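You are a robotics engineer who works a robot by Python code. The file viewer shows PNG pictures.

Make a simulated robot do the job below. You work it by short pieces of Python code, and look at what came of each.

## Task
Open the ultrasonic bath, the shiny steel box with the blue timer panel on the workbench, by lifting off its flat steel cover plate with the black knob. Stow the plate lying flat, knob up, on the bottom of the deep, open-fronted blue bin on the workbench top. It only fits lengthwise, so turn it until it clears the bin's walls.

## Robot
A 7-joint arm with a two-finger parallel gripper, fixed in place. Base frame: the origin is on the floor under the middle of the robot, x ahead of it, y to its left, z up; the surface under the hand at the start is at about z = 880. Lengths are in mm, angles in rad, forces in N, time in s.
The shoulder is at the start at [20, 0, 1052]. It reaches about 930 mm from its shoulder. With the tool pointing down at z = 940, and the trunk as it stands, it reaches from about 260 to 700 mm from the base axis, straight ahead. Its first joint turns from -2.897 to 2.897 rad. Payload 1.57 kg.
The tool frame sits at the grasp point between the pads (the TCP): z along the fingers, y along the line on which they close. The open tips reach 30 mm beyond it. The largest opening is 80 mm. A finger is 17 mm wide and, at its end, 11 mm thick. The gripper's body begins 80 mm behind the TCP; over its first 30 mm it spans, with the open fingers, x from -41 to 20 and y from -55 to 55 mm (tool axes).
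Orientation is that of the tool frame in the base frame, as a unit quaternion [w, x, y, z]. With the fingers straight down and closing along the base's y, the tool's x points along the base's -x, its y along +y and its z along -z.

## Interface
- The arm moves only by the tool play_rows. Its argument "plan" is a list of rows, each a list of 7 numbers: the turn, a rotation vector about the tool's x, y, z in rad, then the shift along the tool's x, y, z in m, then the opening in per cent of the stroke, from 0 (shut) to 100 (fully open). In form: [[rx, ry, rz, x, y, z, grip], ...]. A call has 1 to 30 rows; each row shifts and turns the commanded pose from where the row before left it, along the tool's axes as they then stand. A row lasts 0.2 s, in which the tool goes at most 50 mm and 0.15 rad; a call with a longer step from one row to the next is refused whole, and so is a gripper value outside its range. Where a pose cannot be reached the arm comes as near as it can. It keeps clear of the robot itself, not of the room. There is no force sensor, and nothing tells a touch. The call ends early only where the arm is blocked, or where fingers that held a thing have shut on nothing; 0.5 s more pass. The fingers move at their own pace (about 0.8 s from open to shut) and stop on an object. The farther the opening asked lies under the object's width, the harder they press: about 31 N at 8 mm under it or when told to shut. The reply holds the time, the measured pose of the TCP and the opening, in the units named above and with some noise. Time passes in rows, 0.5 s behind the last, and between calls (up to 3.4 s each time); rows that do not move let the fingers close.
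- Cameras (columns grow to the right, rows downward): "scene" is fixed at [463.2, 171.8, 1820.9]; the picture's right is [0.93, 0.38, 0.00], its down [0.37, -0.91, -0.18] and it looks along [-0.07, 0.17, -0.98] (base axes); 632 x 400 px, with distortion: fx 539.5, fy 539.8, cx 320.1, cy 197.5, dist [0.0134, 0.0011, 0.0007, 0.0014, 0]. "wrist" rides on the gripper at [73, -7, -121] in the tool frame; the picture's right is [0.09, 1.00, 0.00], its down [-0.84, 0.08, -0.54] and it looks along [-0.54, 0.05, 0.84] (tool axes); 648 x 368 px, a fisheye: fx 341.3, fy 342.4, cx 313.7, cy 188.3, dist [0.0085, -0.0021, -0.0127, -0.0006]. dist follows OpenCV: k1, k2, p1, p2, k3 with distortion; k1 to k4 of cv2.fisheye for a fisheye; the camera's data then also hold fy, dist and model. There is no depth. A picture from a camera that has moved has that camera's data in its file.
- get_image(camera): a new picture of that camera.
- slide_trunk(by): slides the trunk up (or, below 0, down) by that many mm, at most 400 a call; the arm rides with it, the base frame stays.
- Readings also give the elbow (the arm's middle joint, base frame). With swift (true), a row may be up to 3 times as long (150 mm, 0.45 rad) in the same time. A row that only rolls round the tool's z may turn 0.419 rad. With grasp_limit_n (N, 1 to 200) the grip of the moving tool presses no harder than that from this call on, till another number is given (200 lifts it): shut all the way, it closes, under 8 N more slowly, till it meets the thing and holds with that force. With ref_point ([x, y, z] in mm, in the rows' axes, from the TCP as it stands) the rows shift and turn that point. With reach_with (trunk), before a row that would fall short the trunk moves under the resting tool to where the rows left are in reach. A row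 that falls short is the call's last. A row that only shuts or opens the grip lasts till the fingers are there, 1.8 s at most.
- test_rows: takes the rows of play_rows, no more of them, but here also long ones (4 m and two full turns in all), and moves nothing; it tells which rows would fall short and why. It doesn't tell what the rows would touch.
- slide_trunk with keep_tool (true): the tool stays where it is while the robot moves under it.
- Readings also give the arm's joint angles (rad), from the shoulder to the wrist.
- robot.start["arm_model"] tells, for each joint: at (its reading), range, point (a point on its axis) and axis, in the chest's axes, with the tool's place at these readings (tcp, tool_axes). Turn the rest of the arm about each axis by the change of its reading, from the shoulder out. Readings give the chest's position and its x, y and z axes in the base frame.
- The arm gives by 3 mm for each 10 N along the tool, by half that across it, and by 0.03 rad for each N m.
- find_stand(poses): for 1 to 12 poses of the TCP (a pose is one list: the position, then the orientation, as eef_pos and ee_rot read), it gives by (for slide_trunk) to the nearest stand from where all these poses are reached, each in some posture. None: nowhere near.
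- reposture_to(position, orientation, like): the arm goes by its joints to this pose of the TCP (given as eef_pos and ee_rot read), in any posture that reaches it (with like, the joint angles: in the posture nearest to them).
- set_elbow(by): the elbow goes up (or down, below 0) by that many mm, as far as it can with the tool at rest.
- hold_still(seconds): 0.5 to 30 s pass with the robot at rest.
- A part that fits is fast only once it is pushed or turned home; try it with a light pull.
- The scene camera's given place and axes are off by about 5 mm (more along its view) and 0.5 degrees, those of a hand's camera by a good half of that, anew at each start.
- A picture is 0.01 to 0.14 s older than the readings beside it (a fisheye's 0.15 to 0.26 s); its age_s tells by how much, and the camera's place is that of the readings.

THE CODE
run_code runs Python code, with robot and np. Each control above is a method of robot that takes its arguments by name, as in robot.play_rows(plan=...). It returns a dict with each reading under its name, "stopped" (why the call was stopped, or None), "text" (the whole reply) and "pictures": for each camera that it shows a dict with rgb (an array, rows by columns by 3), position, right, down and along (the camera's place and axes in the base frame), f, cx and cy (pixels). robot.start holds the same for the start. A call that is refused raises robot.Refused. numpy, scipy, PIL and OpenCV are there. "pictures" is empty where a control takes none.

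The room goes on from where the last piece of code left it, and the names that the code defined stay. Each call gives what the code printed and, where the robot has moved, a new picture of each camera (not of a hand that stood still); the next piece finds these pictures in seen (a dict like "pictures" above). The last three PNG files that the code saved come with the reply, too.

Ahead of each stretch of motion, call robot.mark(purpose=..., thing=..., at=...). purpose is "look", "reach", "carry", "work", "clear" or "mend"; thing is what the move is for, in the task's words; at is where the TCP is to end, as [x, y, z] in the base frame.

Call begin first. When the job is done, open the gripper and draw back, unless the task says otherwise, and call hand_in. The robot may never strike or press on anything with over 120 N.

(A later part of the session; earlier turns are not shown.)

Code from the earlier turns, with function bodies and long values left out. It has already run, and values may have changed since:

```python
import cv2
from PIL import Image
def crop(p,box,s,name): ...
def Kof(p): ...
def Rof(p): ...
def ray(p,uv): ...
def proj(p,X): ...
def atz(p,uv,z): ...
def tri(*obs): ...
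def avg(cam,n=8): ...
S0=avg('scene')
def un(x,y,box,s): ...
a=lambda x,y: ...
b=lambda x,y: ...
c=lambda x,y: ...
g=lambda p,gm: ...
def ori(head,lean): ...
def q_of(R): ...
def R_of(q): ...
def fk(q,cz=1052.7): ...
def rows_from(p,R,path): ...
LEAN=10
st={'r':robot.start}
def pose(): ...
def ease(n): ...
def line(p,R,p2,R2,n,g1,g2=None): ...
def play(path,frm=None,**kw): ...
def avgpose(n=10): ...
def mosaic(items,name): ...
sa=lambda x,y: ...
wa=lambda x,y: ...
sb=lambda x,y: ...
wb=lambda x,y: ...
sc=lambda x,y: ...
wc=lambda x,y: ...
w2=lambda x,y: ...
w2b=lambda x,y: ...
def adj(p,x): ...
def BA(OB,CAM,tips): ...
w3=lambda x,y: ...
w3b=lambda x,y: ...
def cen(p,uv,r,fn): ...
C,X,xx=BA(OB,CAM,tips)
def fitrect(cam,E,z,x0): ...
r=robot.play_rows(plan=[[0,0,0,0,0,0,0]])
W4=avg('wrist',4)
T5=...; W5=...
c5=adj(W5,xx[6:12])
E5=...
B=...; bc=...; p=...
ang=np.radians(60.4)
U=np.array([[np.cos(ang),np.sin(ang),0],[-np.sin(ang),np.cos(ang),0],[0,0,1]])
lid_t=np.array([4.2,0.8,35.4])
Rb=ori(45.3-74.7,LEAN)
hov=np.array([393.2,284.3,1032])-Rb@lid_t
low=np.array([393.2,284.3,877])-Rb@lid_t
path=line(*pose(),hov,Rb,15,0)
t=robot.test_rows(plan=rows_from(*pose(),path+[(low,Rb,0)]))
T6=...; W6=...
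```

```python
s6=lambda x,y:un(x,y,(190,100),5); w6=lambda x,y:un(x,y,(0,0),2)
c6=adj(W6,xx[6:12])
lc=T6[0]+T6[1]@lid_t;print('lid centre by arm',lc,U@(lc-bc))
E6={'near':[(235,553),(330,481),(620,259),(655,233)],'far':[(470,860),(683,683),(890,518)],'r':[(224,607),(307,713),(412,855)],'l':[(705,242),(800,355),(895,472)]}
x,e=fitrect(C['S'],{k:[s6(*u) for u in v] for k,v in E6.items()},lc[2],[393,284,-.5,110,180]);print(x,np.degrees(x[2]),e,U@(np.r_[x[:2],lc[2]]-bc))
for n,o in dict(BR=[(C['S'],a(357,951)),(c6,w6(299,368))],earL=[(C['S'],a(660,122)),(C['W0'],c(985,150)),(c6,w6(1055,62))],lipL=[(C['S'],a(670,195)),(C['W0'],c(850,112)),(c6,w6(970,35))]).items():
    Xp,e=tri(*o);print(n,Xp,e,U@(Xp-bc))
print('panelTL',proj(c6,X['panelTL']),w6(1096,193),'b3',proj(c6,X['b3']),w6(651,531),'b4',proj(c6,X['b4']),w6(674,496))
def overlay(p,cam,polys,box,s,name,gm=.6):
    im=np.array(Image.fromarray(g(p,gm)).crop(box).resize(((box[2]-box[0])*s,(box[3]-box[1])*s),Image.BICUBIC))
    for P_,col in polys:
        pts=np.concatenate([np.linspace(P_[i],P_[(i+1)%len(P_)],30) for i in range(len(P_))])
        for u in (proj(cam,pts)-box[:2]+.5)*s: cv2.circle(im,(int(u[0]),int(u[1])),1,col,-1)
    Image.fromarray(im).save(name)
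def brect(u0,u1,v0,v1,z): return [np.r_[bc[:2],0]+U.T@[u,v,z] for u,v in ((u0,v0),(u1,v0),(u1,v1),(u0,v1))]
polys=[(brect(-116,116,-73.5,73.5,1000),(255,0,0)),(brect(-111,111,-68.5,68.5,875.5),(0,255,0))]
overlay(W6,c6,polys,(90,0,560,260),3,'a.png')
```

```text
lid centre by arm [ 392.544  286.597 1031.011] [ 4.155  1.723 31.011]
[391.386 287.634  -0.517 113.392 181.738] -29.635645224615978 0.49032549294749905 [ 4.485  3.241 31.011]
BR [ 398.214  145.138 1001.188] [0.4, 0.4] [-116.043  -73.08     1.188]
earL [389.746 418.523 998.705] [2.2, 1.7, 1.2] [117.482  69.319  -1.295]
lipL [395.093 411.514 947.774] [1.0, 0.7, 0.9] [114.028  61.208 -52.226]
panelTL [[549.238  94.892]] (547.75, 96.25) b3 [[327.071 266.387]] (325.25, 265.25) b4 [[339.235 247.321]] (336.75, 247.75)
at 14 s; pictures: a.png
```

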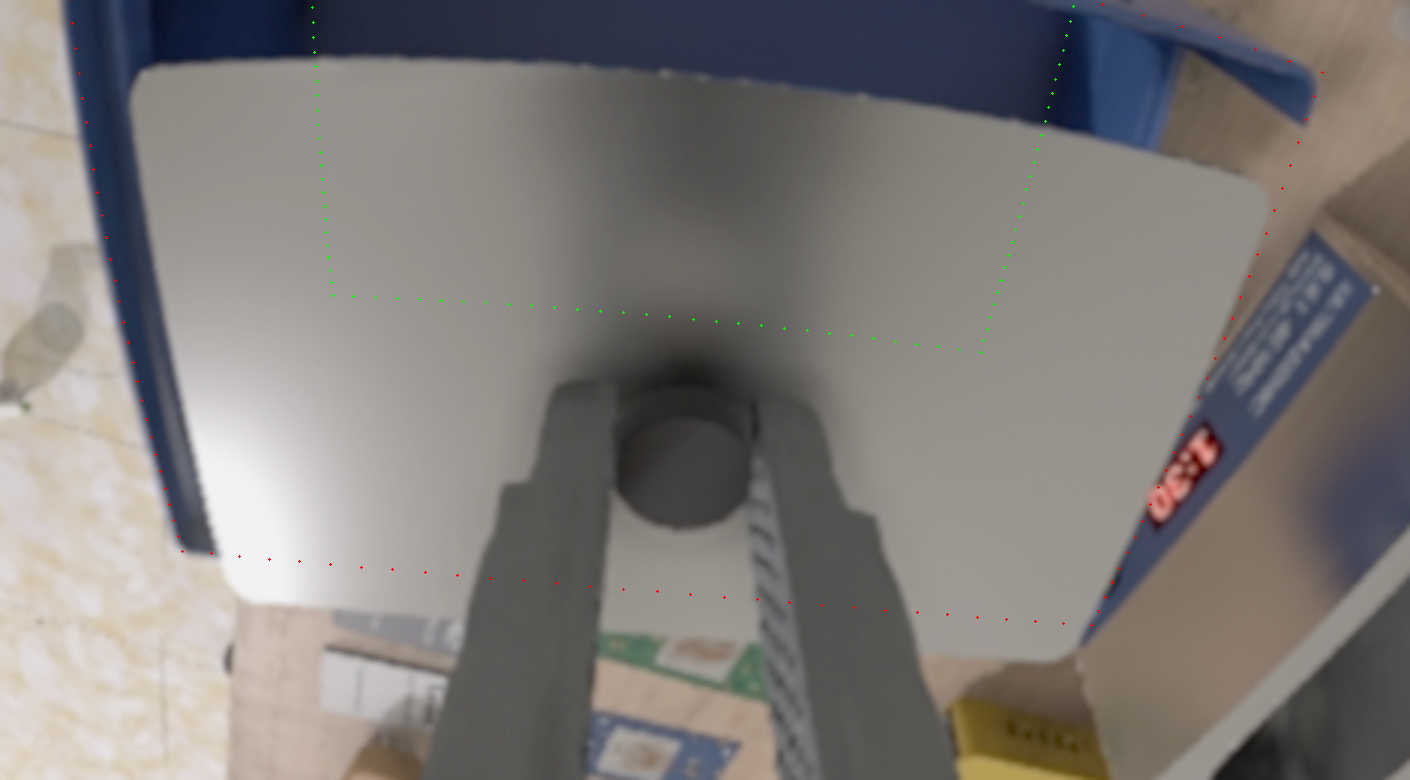

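```python
tgt=lambda z: np.r_[bc[:2],0]+U.T@[2.5,-1.0,z]-Rb@lid_t
robot.mark(purpose='carry',thing='steel cover plate',at=[float(v) for v in tgt(892)])
play(line(*pose(),tgt(892),Rb,12,0))
W7=avg('wrist');S7=avg('scene');T7=pose();c7=adj(W7,xx[6:12])
lc=T7[0]+T7[1]@lid_t;print('lid centre by arm',lc,U@(lc-bc))
overlay(W7,c7,polys,(60,0,590,280),3,'a.png')
crop(g(W7,.5),(60,0,590,280),3,'c.png')
crop(g(S7,.6),(190,100,420,330),5,'b.png')
```

```text
clock: 16.5
eef_pos: [392.6, 283.4, 927.9]
ee_rot: [0.085, 0.254, 0.963, -0.018]
gripper_width: 20.9
joint angles: [-0.855, 0.885, -0.157, 1.897, -0.14, 0.312, 1.407]
elbow: [222.1, 225.4, 1454.0]
joints allow a turn about the tool's z of: [2.618, -5.236]
trunk travel left (down, up): [-432.0, 48.0]
chest position: [-0.5, 0.0, 1251.8]
chest axes: [[1.0, 0.0, -0.0001], [0.0, 1.0, 0.0], [0.0001, 0.0, 1.0]]
err [ 0.651 -0.703  0.308] [ 0.445 -0.205 -0.109]
lid centre by arm [394.872 283.382 892.315] [   2.509   -1.89  -107.685]
at 16 s; pictures: scene, wrist, a.png, c.png, b.png
```

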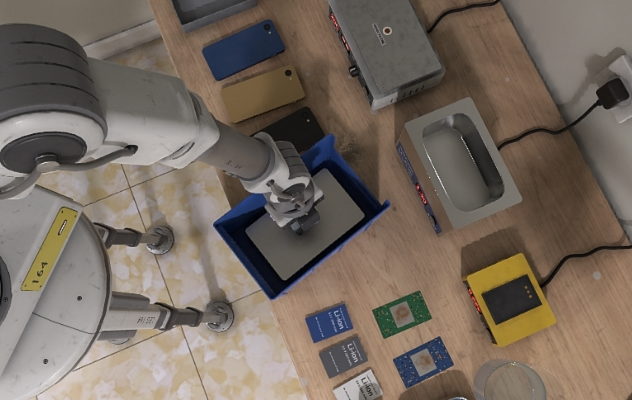

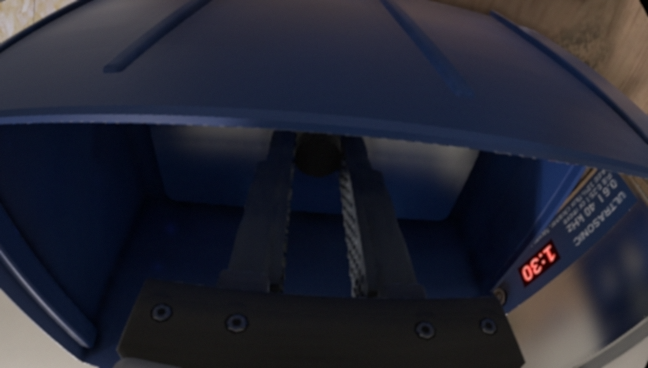

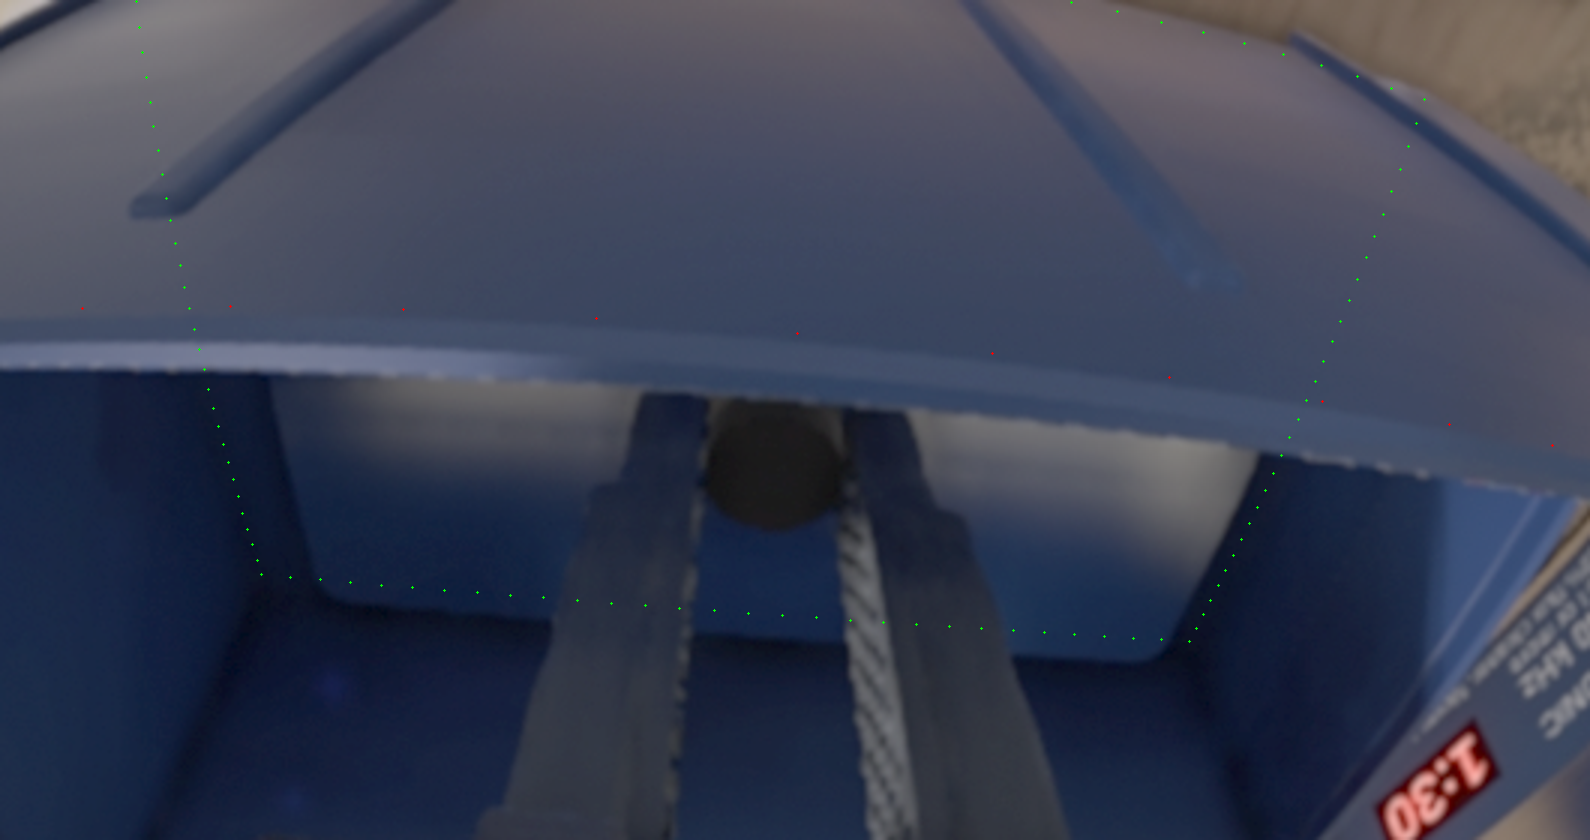

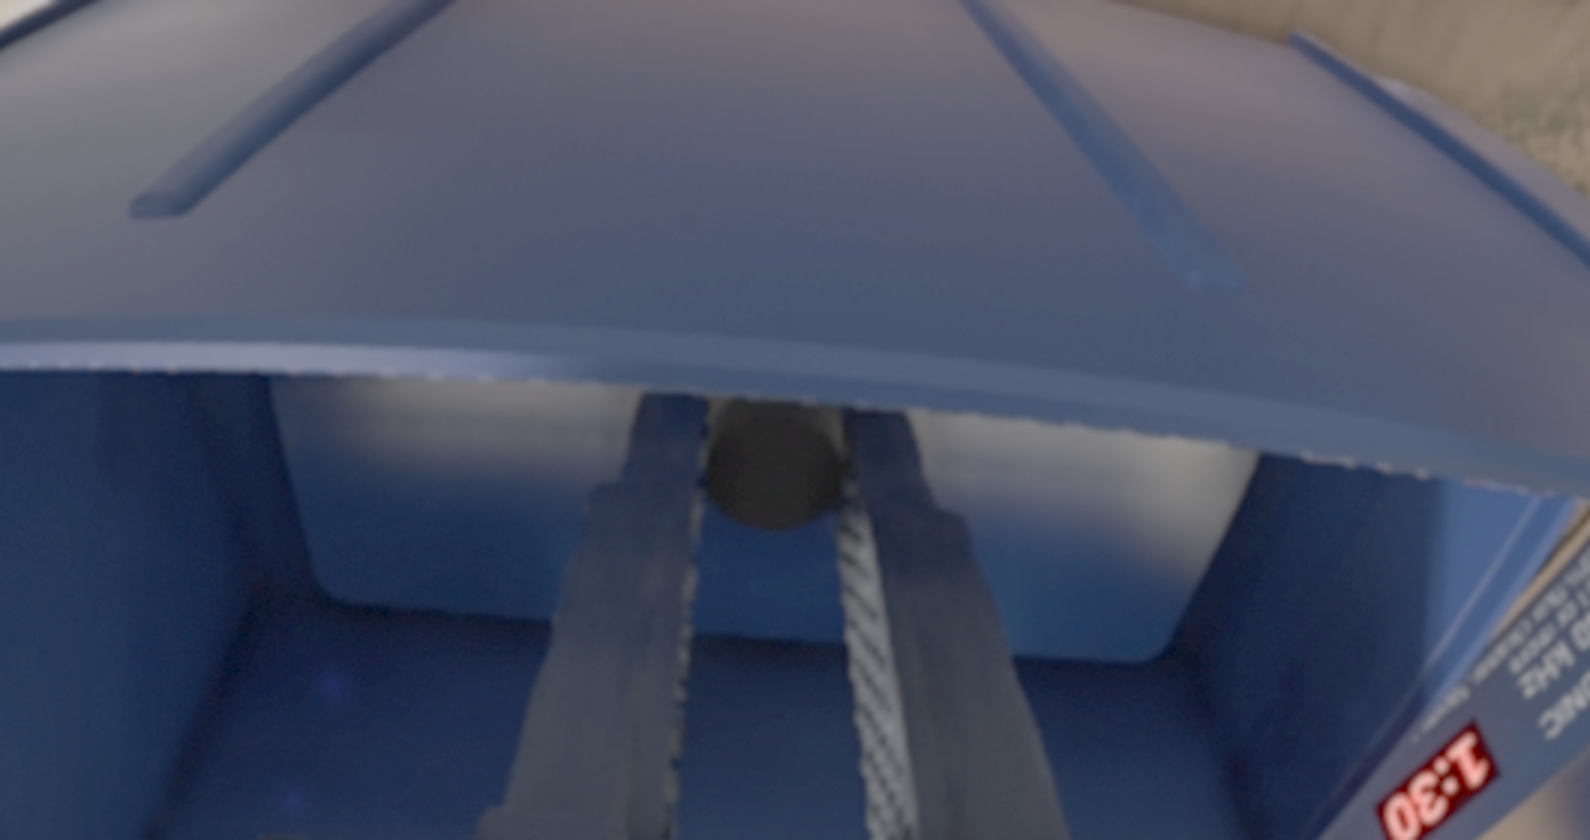

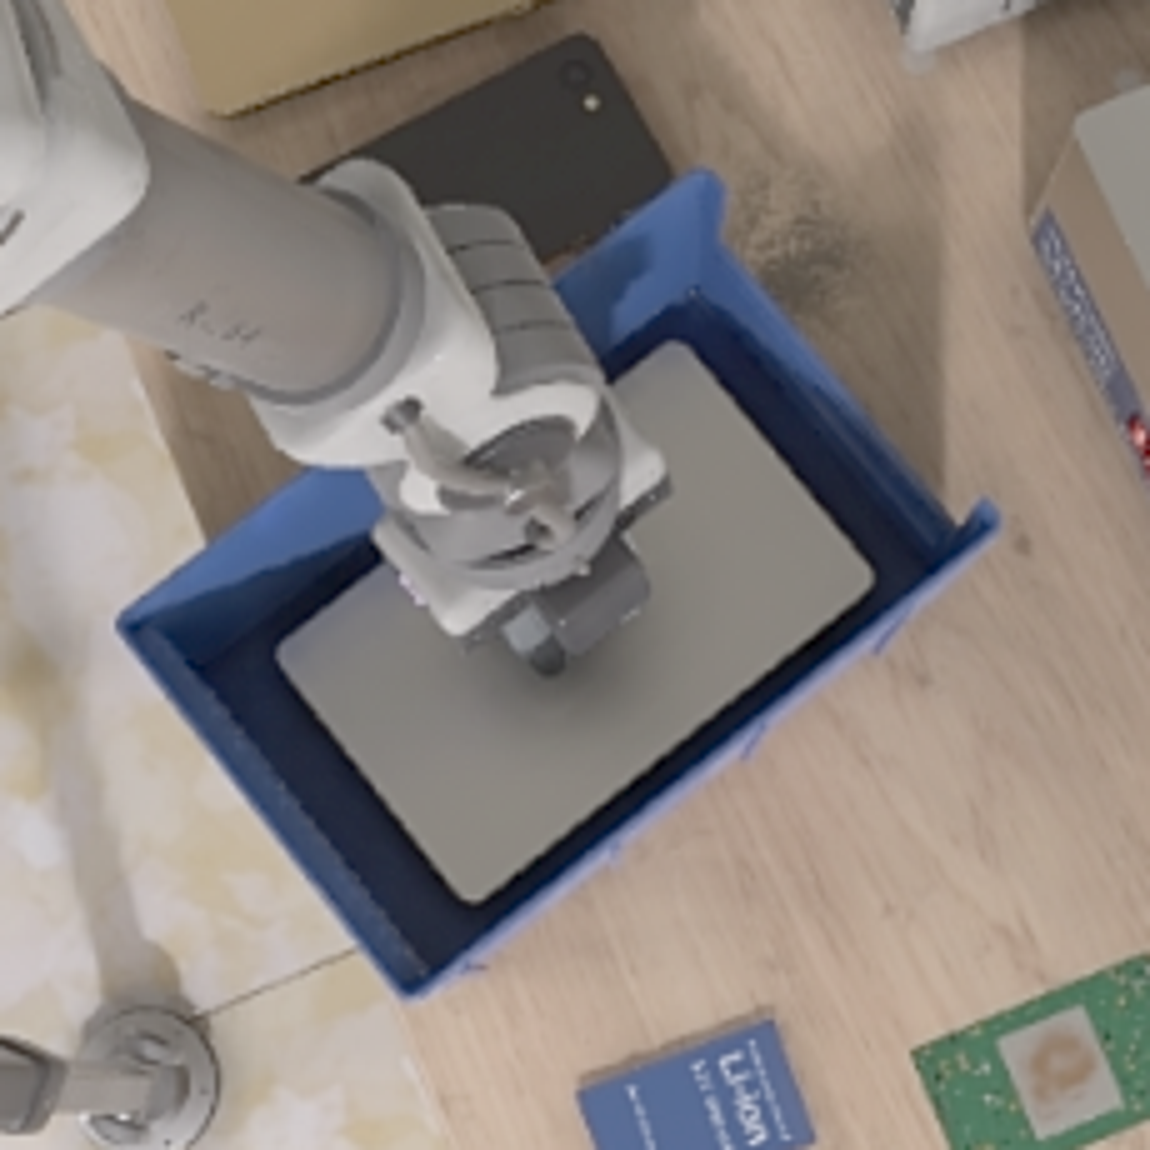

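```python
w7=lambda x,y:un(x,y,(60,0),3)
def atv(cam,uv,v):
    o,d=ray(cam,uv);o=U@(o-np.r_[bc[:2],0]);d=U@d;return o+d*(v-o[1])/d[1]
print('cam',U@(c7['position']-np.r_[bc[:2],0]))
for uv in [(1110,0),(1200,21),(1285,44)]:
    print('outer bottom',[atv(c7,w7(*uv),v) for v in (70,72)])
for uv in [(200,314),(700,336),(1200,392)]: print('rim outer',U@(atz(c7,w7(*uv),1000)-bc))
for uv in [(200,371),(700,393),(1200,444)]: print('rim inner',U@(atz(c7,w7(*uv),1000)-bc))
print('BR floor corner',[atv(c7,w7(255,590),v) for v in (-68.5,-70)])
E7={'near':[(295,632),(385,567),(620,375),(655,349)],'far':[(500,889),(690,735),(860,596)],'r':[(286,680),(370,785),(452,887)],'l':[(700,360),(780,456),(865,559)]}
for z in (886,892,898):
    x,e=fitrect(C['S'],{k:[s6(*u) for u in v] for k,v in E7.items()},z,[393,284,-.5,110,180]);print(z,x,np.degrees(x[2]),e,U@(np.r_[x[:2],z]-bc))
W7b=avg('wrist',24)
A=W7b['rgb'].astype(float).sum(2);A=np.clip((A-10)*3.2,0,255).astype(np.uint8)
crop(A,(90,110,250,280),6,'a.png');crop(A,(390,130,550,300),6,'b.png')
```

```text
cam [  -7.015   93.657 1035.481]
outer bottom [array([ 48.551,  70.   , 874.67 ]), array([ 43.853,  72.   , 888.265])]
outer bottom [array([ 64.621,  70.   , 874.163]), array([ 58.565,  72.   , 887.801])]
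outer bottom [array([ 81.152,  70.   , 873.671]), array([ 73.698,  72.   , 887.35 ])]
rim outer [-29.582  73.116   0.   ]
rim outer [-7.819 73.002  0.   ]
rim outer [13.707 72.965  0.   ]
rim inner [-30.293  70.169   0.   ]
rim inner [-7.661 70.288  0.   ]
rim inner [14.72 70.28  0.  ]
BR floor corner [array([-110.675,  -68.5  ,  880.697]), array([-111.633,  -70.   ,  879.265])]
886 [393.085 285.483  -0.507 114.298 184.024] -29.05154766844727 0.42265960226735433 [   3.454    0.702 -114.   ]
892 [393.546 284.747  -0.507 113.566 182.845] -29.051547669144384 0.4199505491225465 [   3.041   -0.063 -108.   ]
898 [394.007 284.01   -0.507 112.833 181.665] -29.05154766942319 0.4172414959777288 [   2.628   -0.827 -102.   ]
at 16 s; pictures: a.png, b.png
```

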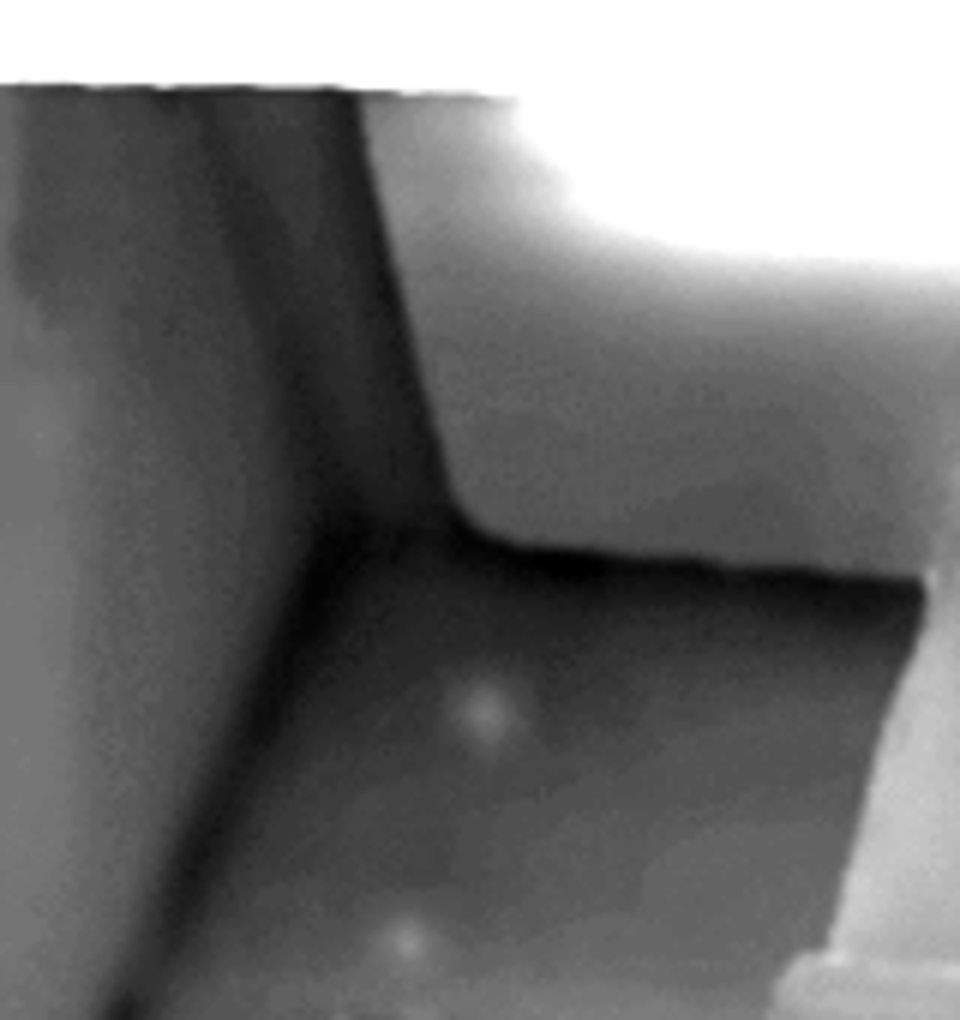

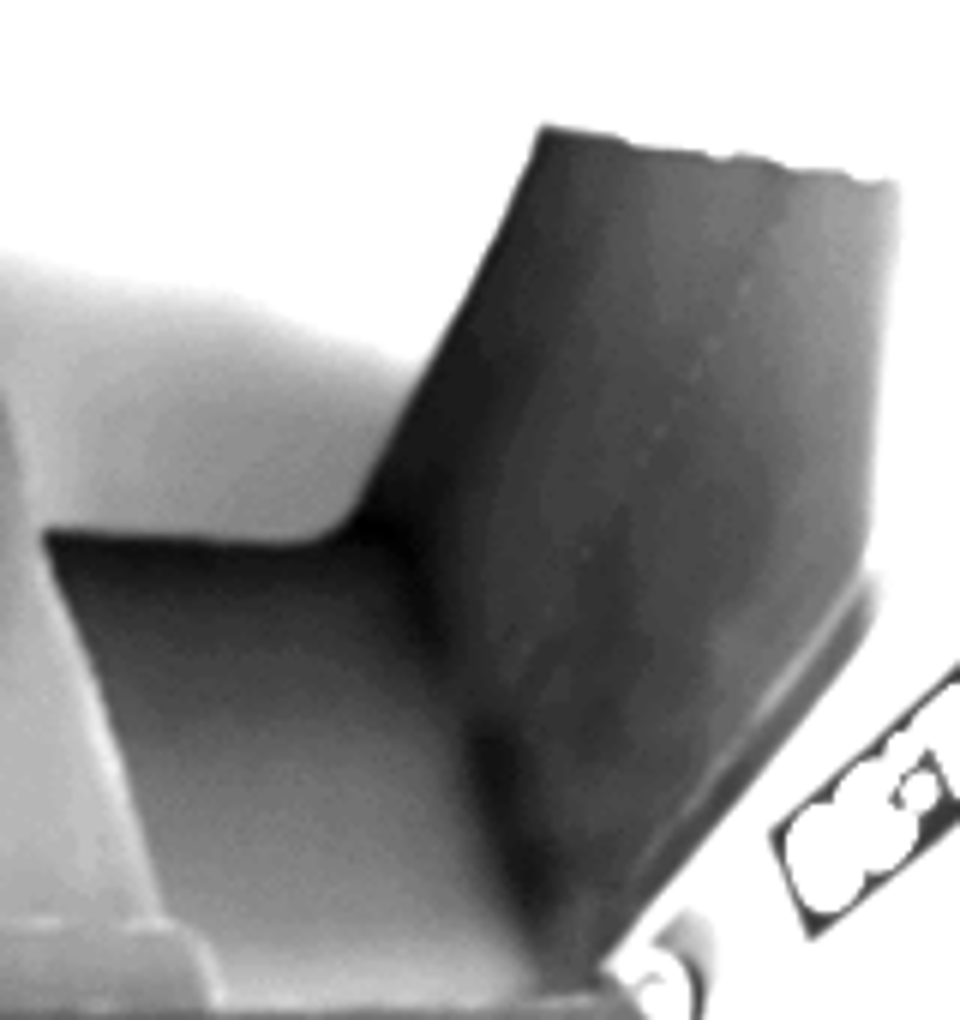

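```python
robot.mark(purpose='carry',thing='steel cover plate',at=[float(v) for v in tgt(877.5)])
play(line(*pose(),tgt(877.5),Rb,5,0))
W8=avg('wrist',16);S8=avg('scene');T8=pose();c8=adj(W8,xx[6:12])
lc=T8[0]+T8[1]@lid_t;print('lid centre by arm',lc,U@(lc-bc))
crop(g(W8,.5),(60,0,590,280),3,'c.png')
A=W8['rgb'].astype(float).sum(2);A=np.clip((A-10)*3.2,0,255).astype(np.uint8)
crop(A,(90,110,250,280),6,'a.png')
crop(g(S8,.6),(190,100,420,330),5,'b.png')
```

```text
clock: 17.6
eef_pos: [391.7, 283.7, 916.6]
ee_rot: [0.083, 0.251, 0.964, -0.023]
gripper_width: 20.9
joint angles: [-0.86, 0.92, -0.161, 1.88, -0.14, 0.304, 1.407]
elbow: [225.1, 228.3, 1442.7]
joints allow a turn about the tool's z of: [2.618, -5.236]
trunk travel left (down, up): [-432.0, 48.0]
chest position: [-0.9, -0.3, 1252.0]
chest axes: [[1.0, 0.0, 0.0003], [0.0, 1.0, 0.0003], [-0.0003, -0.0003, 1.0]]
err [-0.249 -0.403  3.508] [-0.076  0.178  0.198]
lid centre by arm [393.735 283.37  881.002] [   1.937   -0.907 -118.998]
at 18 s; pictures: scene, wrist, c.png, a.png, b.png
```

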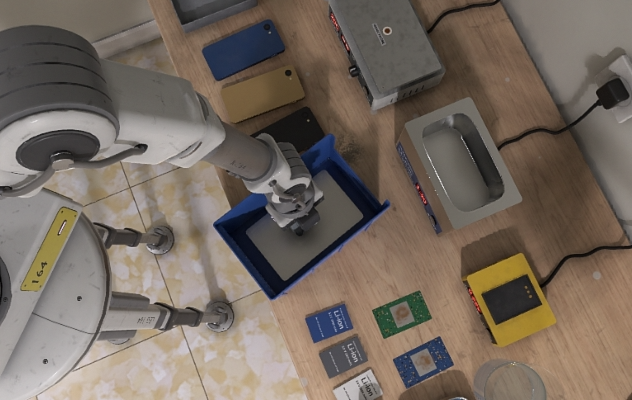

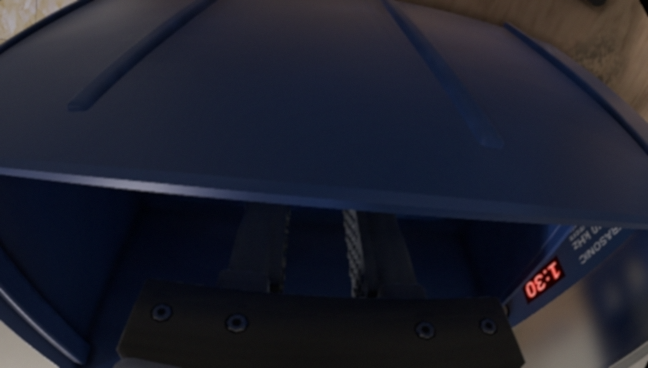

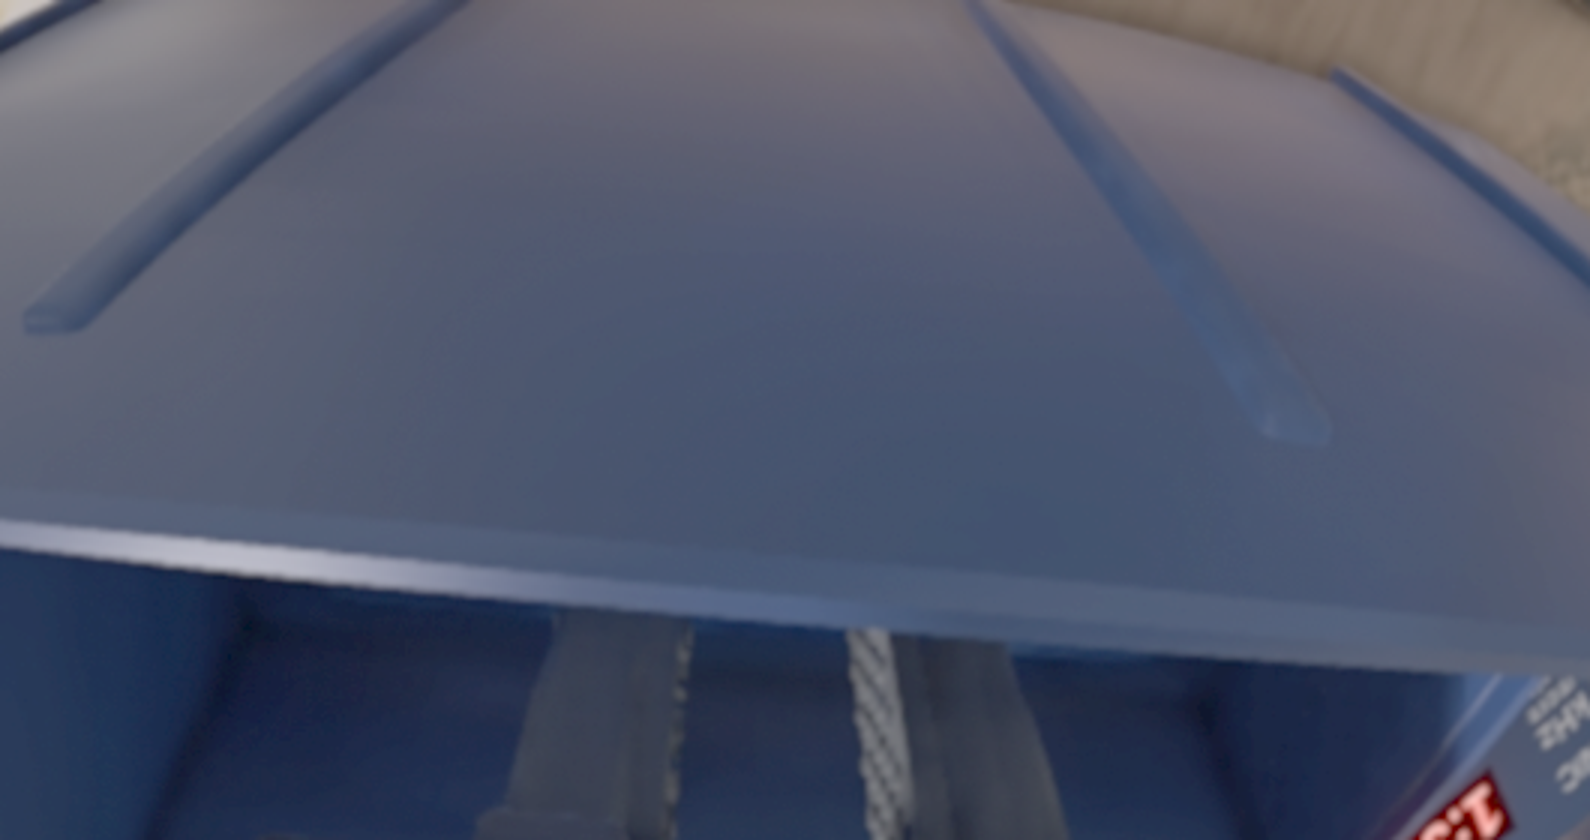

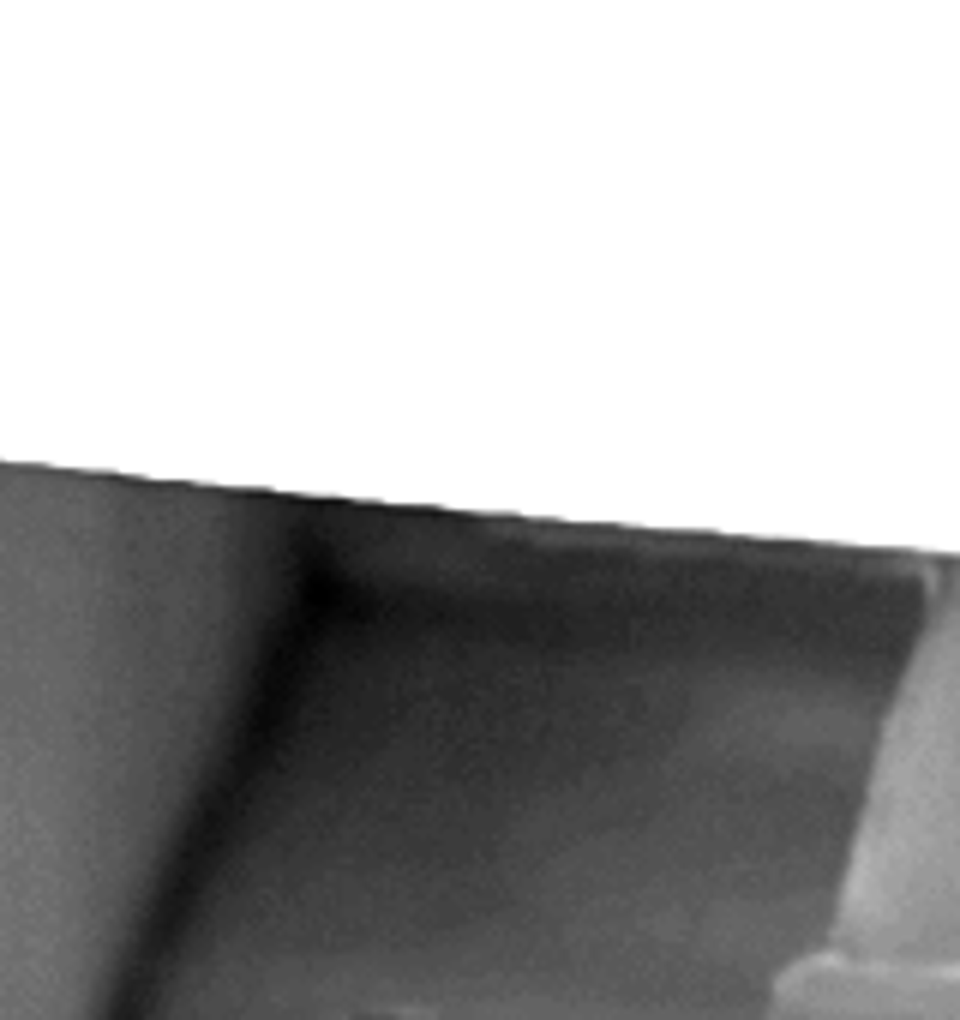

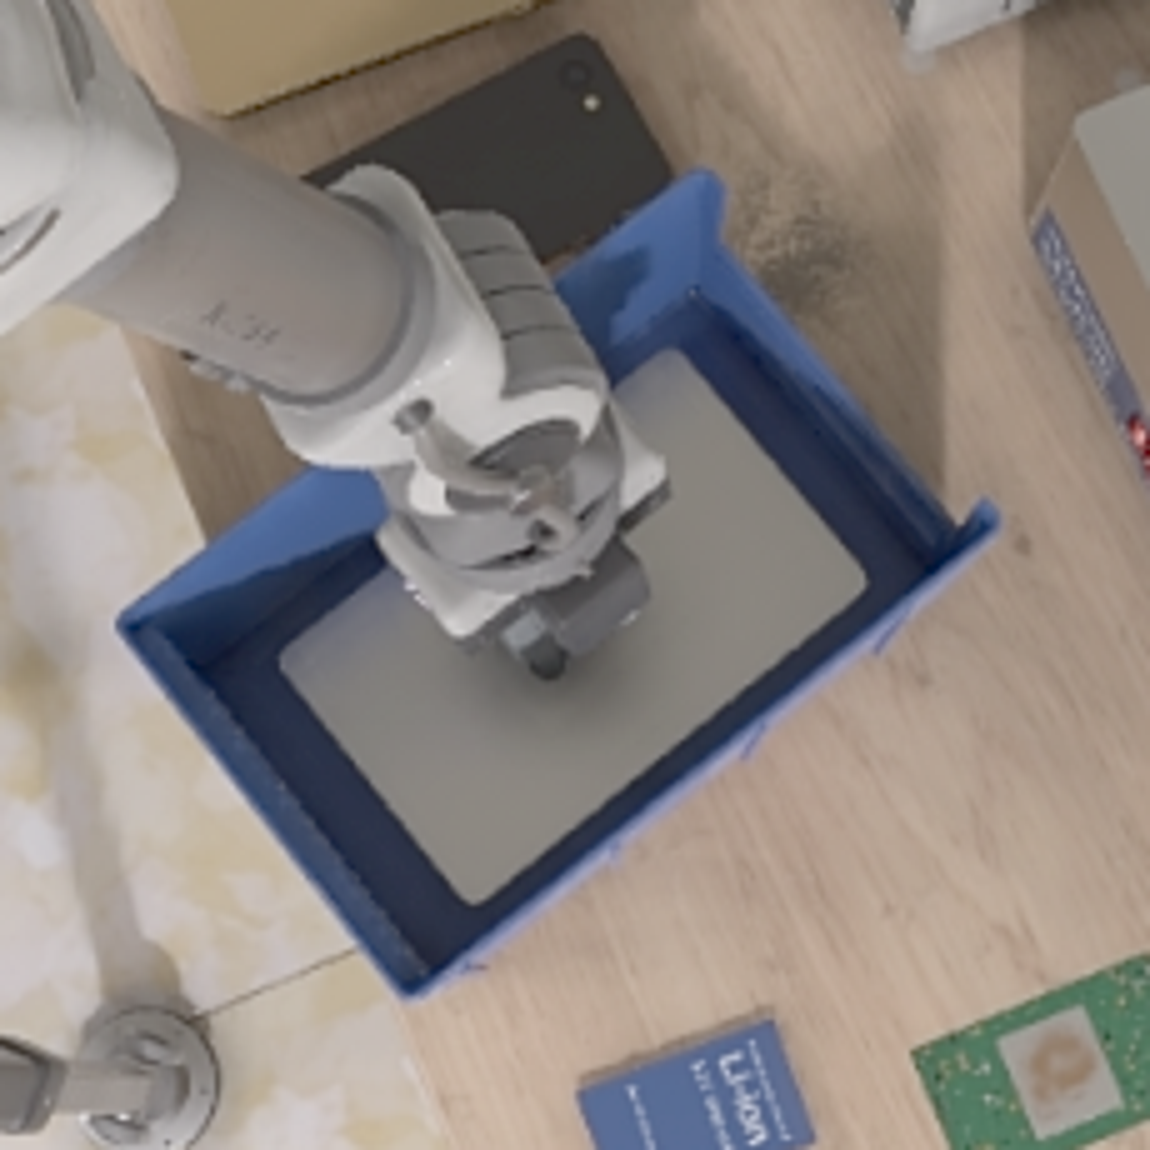

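```python
p,R=pose();out=p+[0,0,190]
robot.mark(purpose='clear',thing='steel cover plate',at=[float(v) for v in out])
p1=p+[0,0,1.5]
path=[(p+[0,0,.5],R,55),(p+[0,0,1],R,55),(p1,R,55)]+line(p1,R,out,R,9,55,100)
play(path)
W9=avg('wrist');S9=avg('scene');c9=adj(W9,xx[6:12])
crop(g(W9,.6),(0,0,648,368),2,'a.png')
crop(g(S9,.6),(190,100,420,330),5,'b.png')
D=np.abs(S9['rgb'].astype(int)-S0['rgb'].astype(int)).clip(0,85)*3
crop(D.astype(np.uint8),(0,0,632,400),2,'c.png')
```

```text
clock: 20.6
eef_pos: [393.1, 284.0, 1104.5]
ee_rot: [0.085, 0.248, 0.965, -0.022]
gripper_width: 78.8
joint angles: [-0.867, 0.494, -0.169, 1.911, -0.134, 0.688, 1.328]
elbow: [153.5, 148.9, 1551.8]
joints allow a turn about the tool's z of: [2.618, -5.061]
trunk travel left (down, up): [-432.0, 48.0]
chest position: [-0.6, 0.0, 1251.8]
chest axes: [[1.0, 0.0, 0.0], [0.0, 1.0, 0.0], [0.0, 0.0, 1.0]]
err [ 1.4  0.3 -2.1] [ 0.027 -0.232  0.375]
at 21 s; pictures: scene, wrist, a.png, b.png, c.png
```

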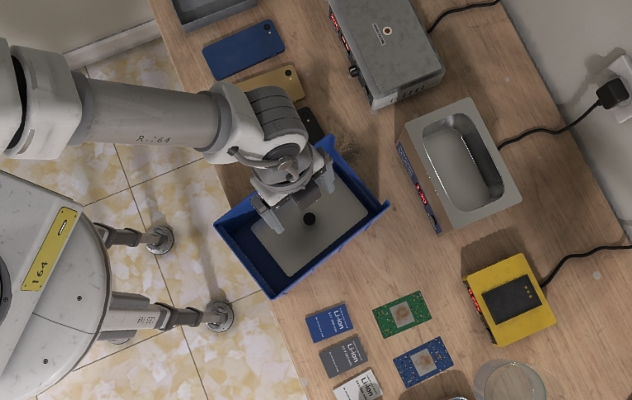

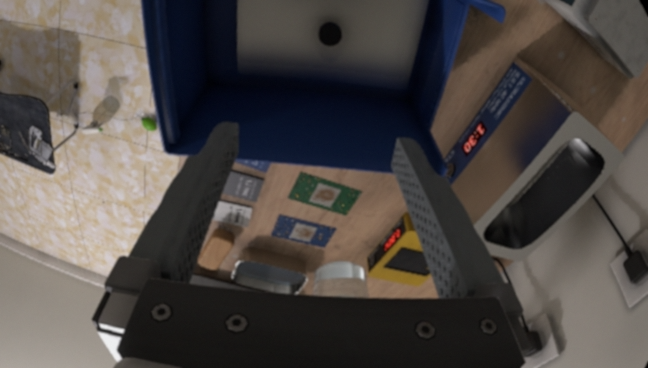

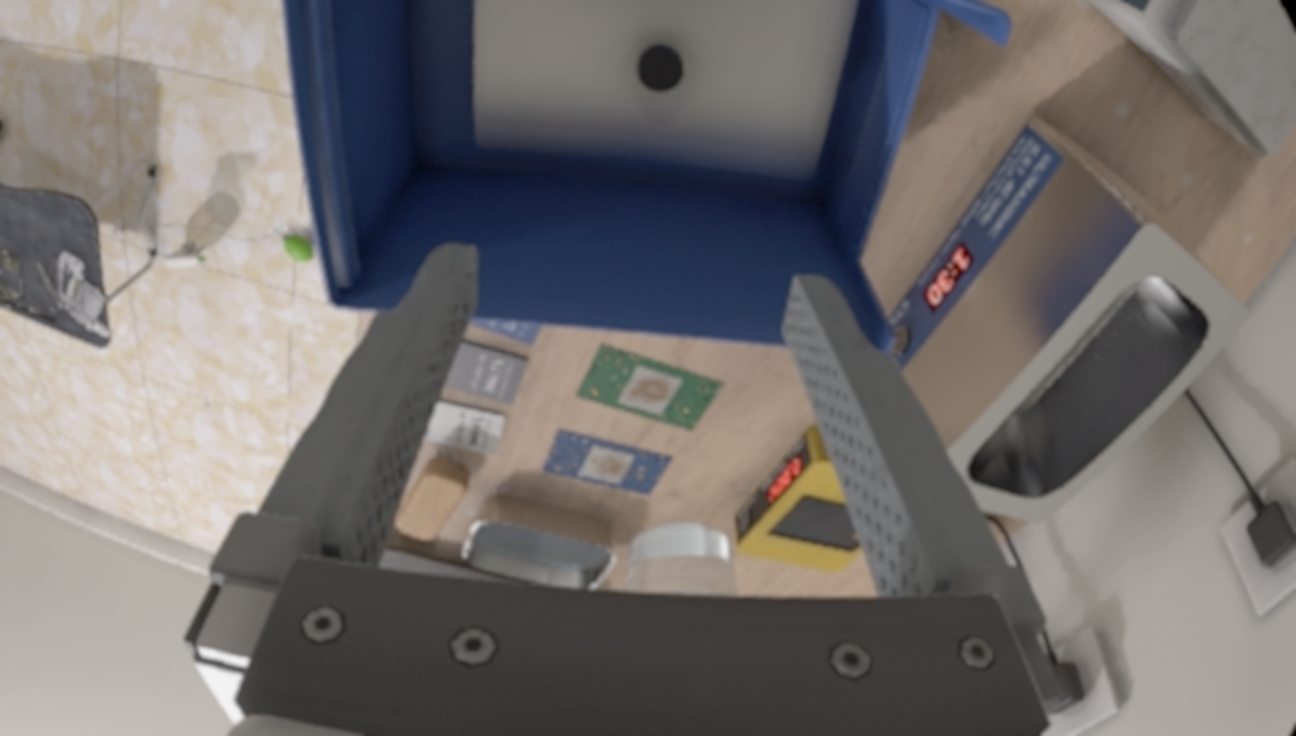

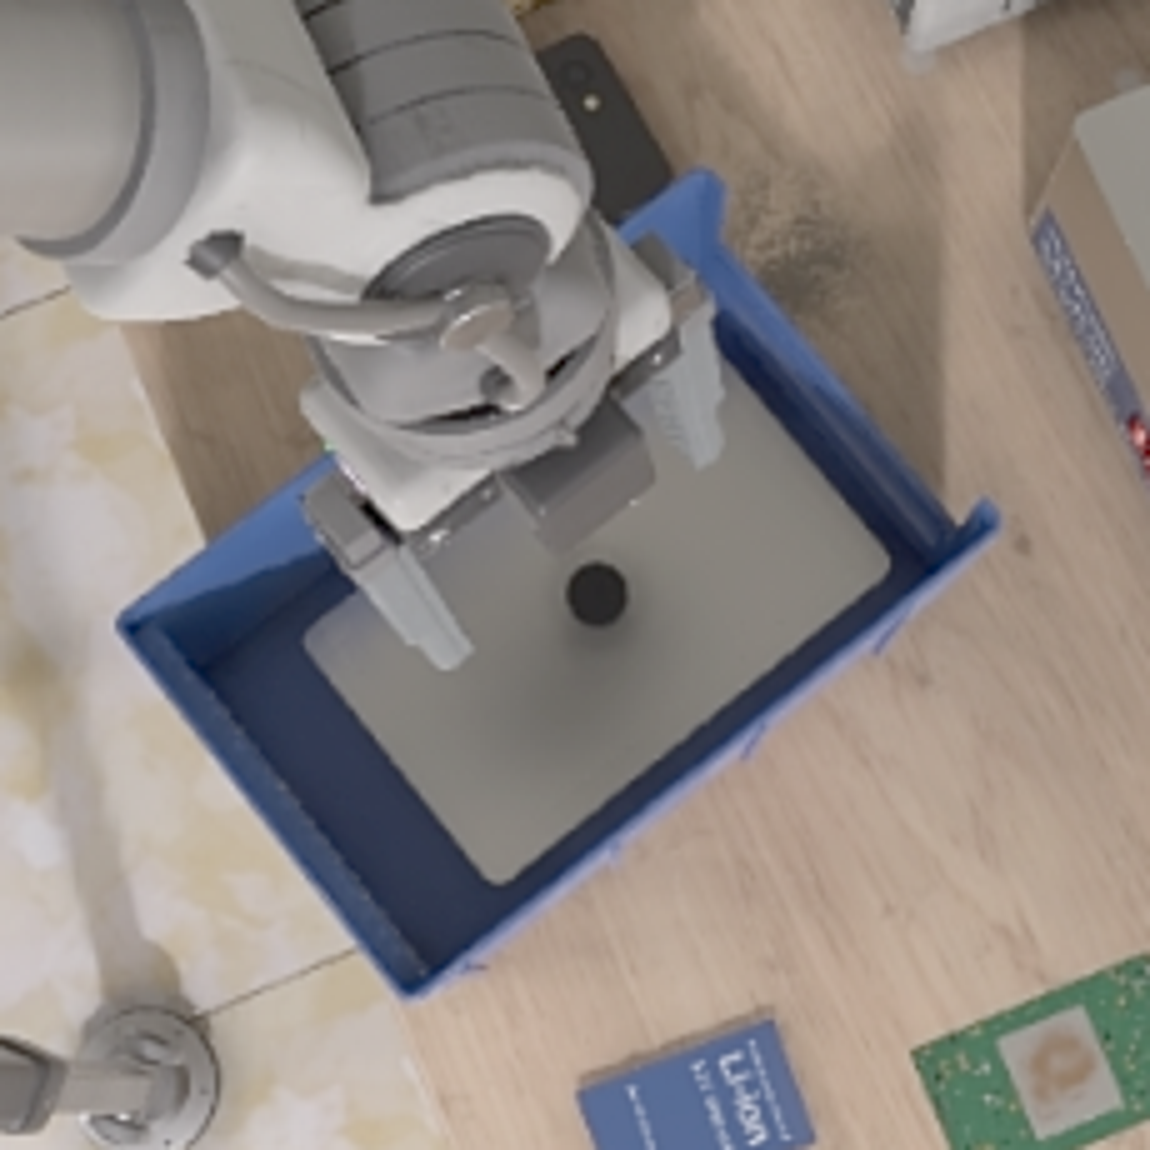

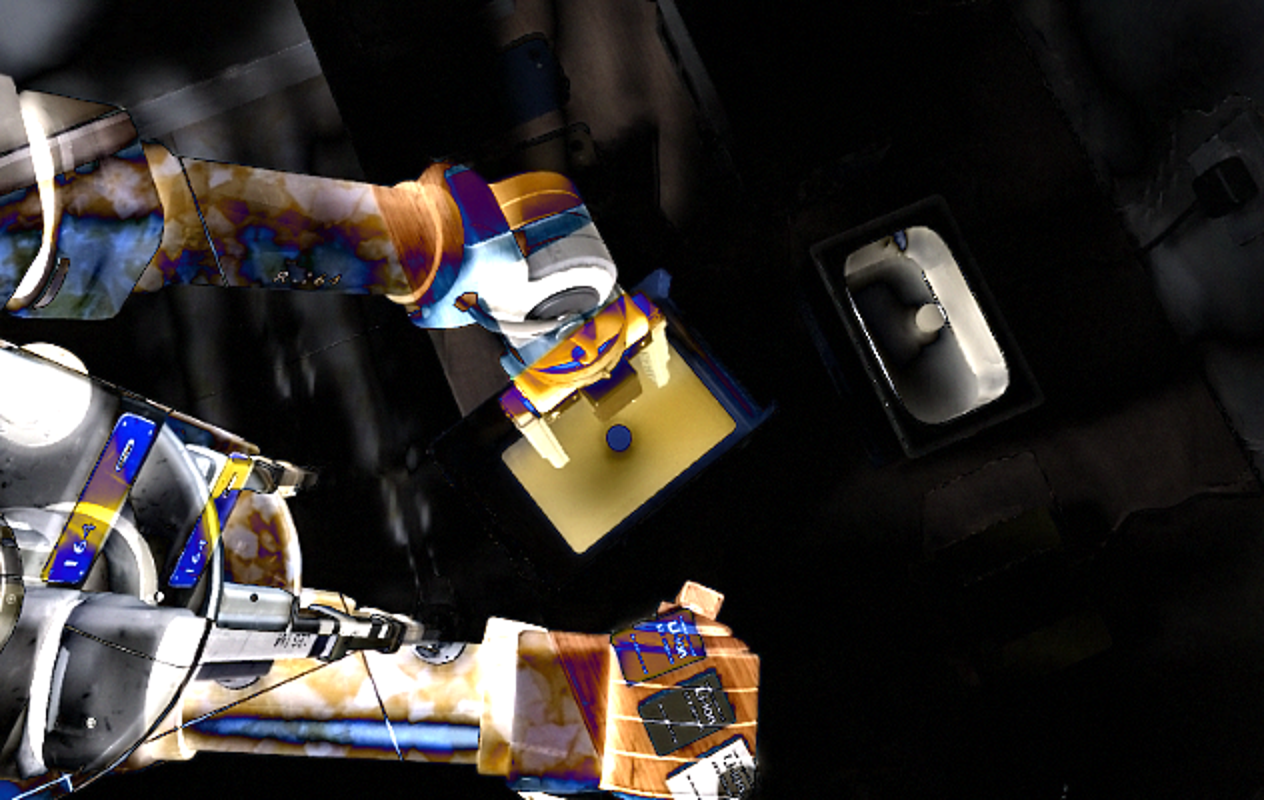

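```python
for n,s,w in [('knob',s6(597,594),w6(660,68)),('back right',s6(497,893),w6(476,149)),('front right',s6(896,568),w6(812,184))]:
    Xp,e=tri((C['S'],s),(c9,w));print(n,U@(Xp-np.r_[bc[:2],0]),e)
Q=[U@(atz(C['S'],s6(*u),881)-bc) for u in [(298,638),(497,893),(896,568)]]
Q8=[U@(atz(C['S'],s6(*u),881)-bc) for u in [(274,660),(472,912),(872,584)]]
for q in (Q8,Q): print(q,np.linalg.norm(q[0]-q[1]),np.linalg.norm(q[2]-q[1]))
crop(g(S9,.5),(300,140,395,245),10,'a.png');crop(g(W9,.5),(190,0,480,120),5,'b.png')
```

```text
knob [ 13.137   0.21  902.492] [0.2, 0.2]
back right [-76.351 -57.537 883.701] [0.7, 0.7]
front right [102.167 -55.94  887.931] [0.5, 0.5]
[array([ -88.437,   55.4  , -119.   ]), array([ -87.808,  -56.824, -119.   ]), array([  92.67 ,  -54.736, -119.   ])] 112.22577687732694 180.49040541747317
[array([ -77.161,   56.334, -119.   ]), array([ -77.089,  -57.104, -119.   ]), array([ 102.927,  -55.615, -119.   ])] 113.43875364625991 180.0225611895285
at 21 s; pictures: a.png, b.png
```

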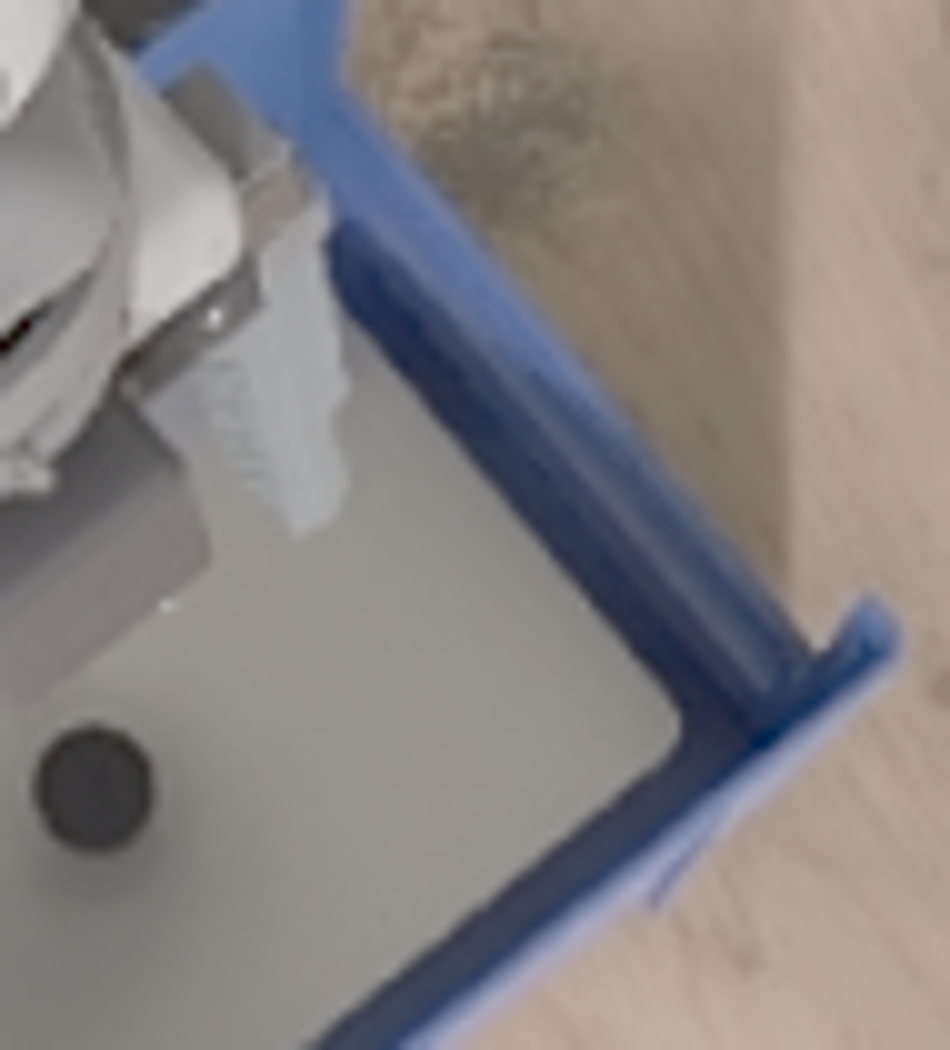

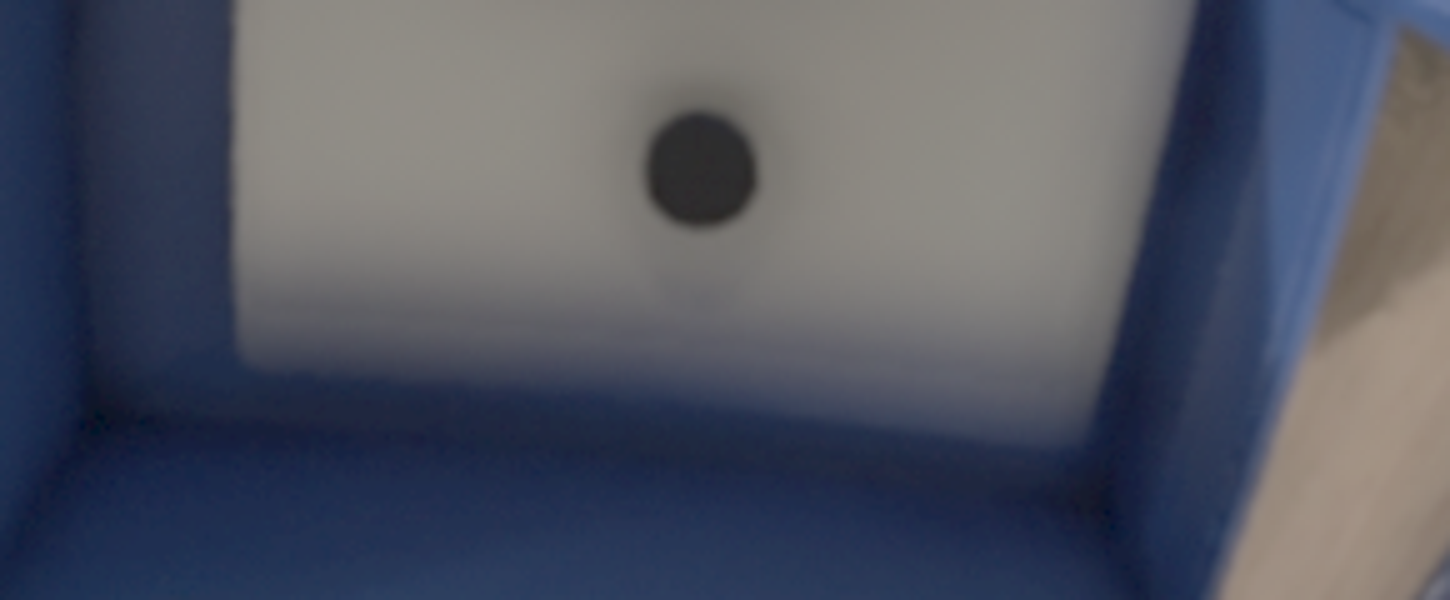

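Request:
hand_in()

```text
Handed in.
```

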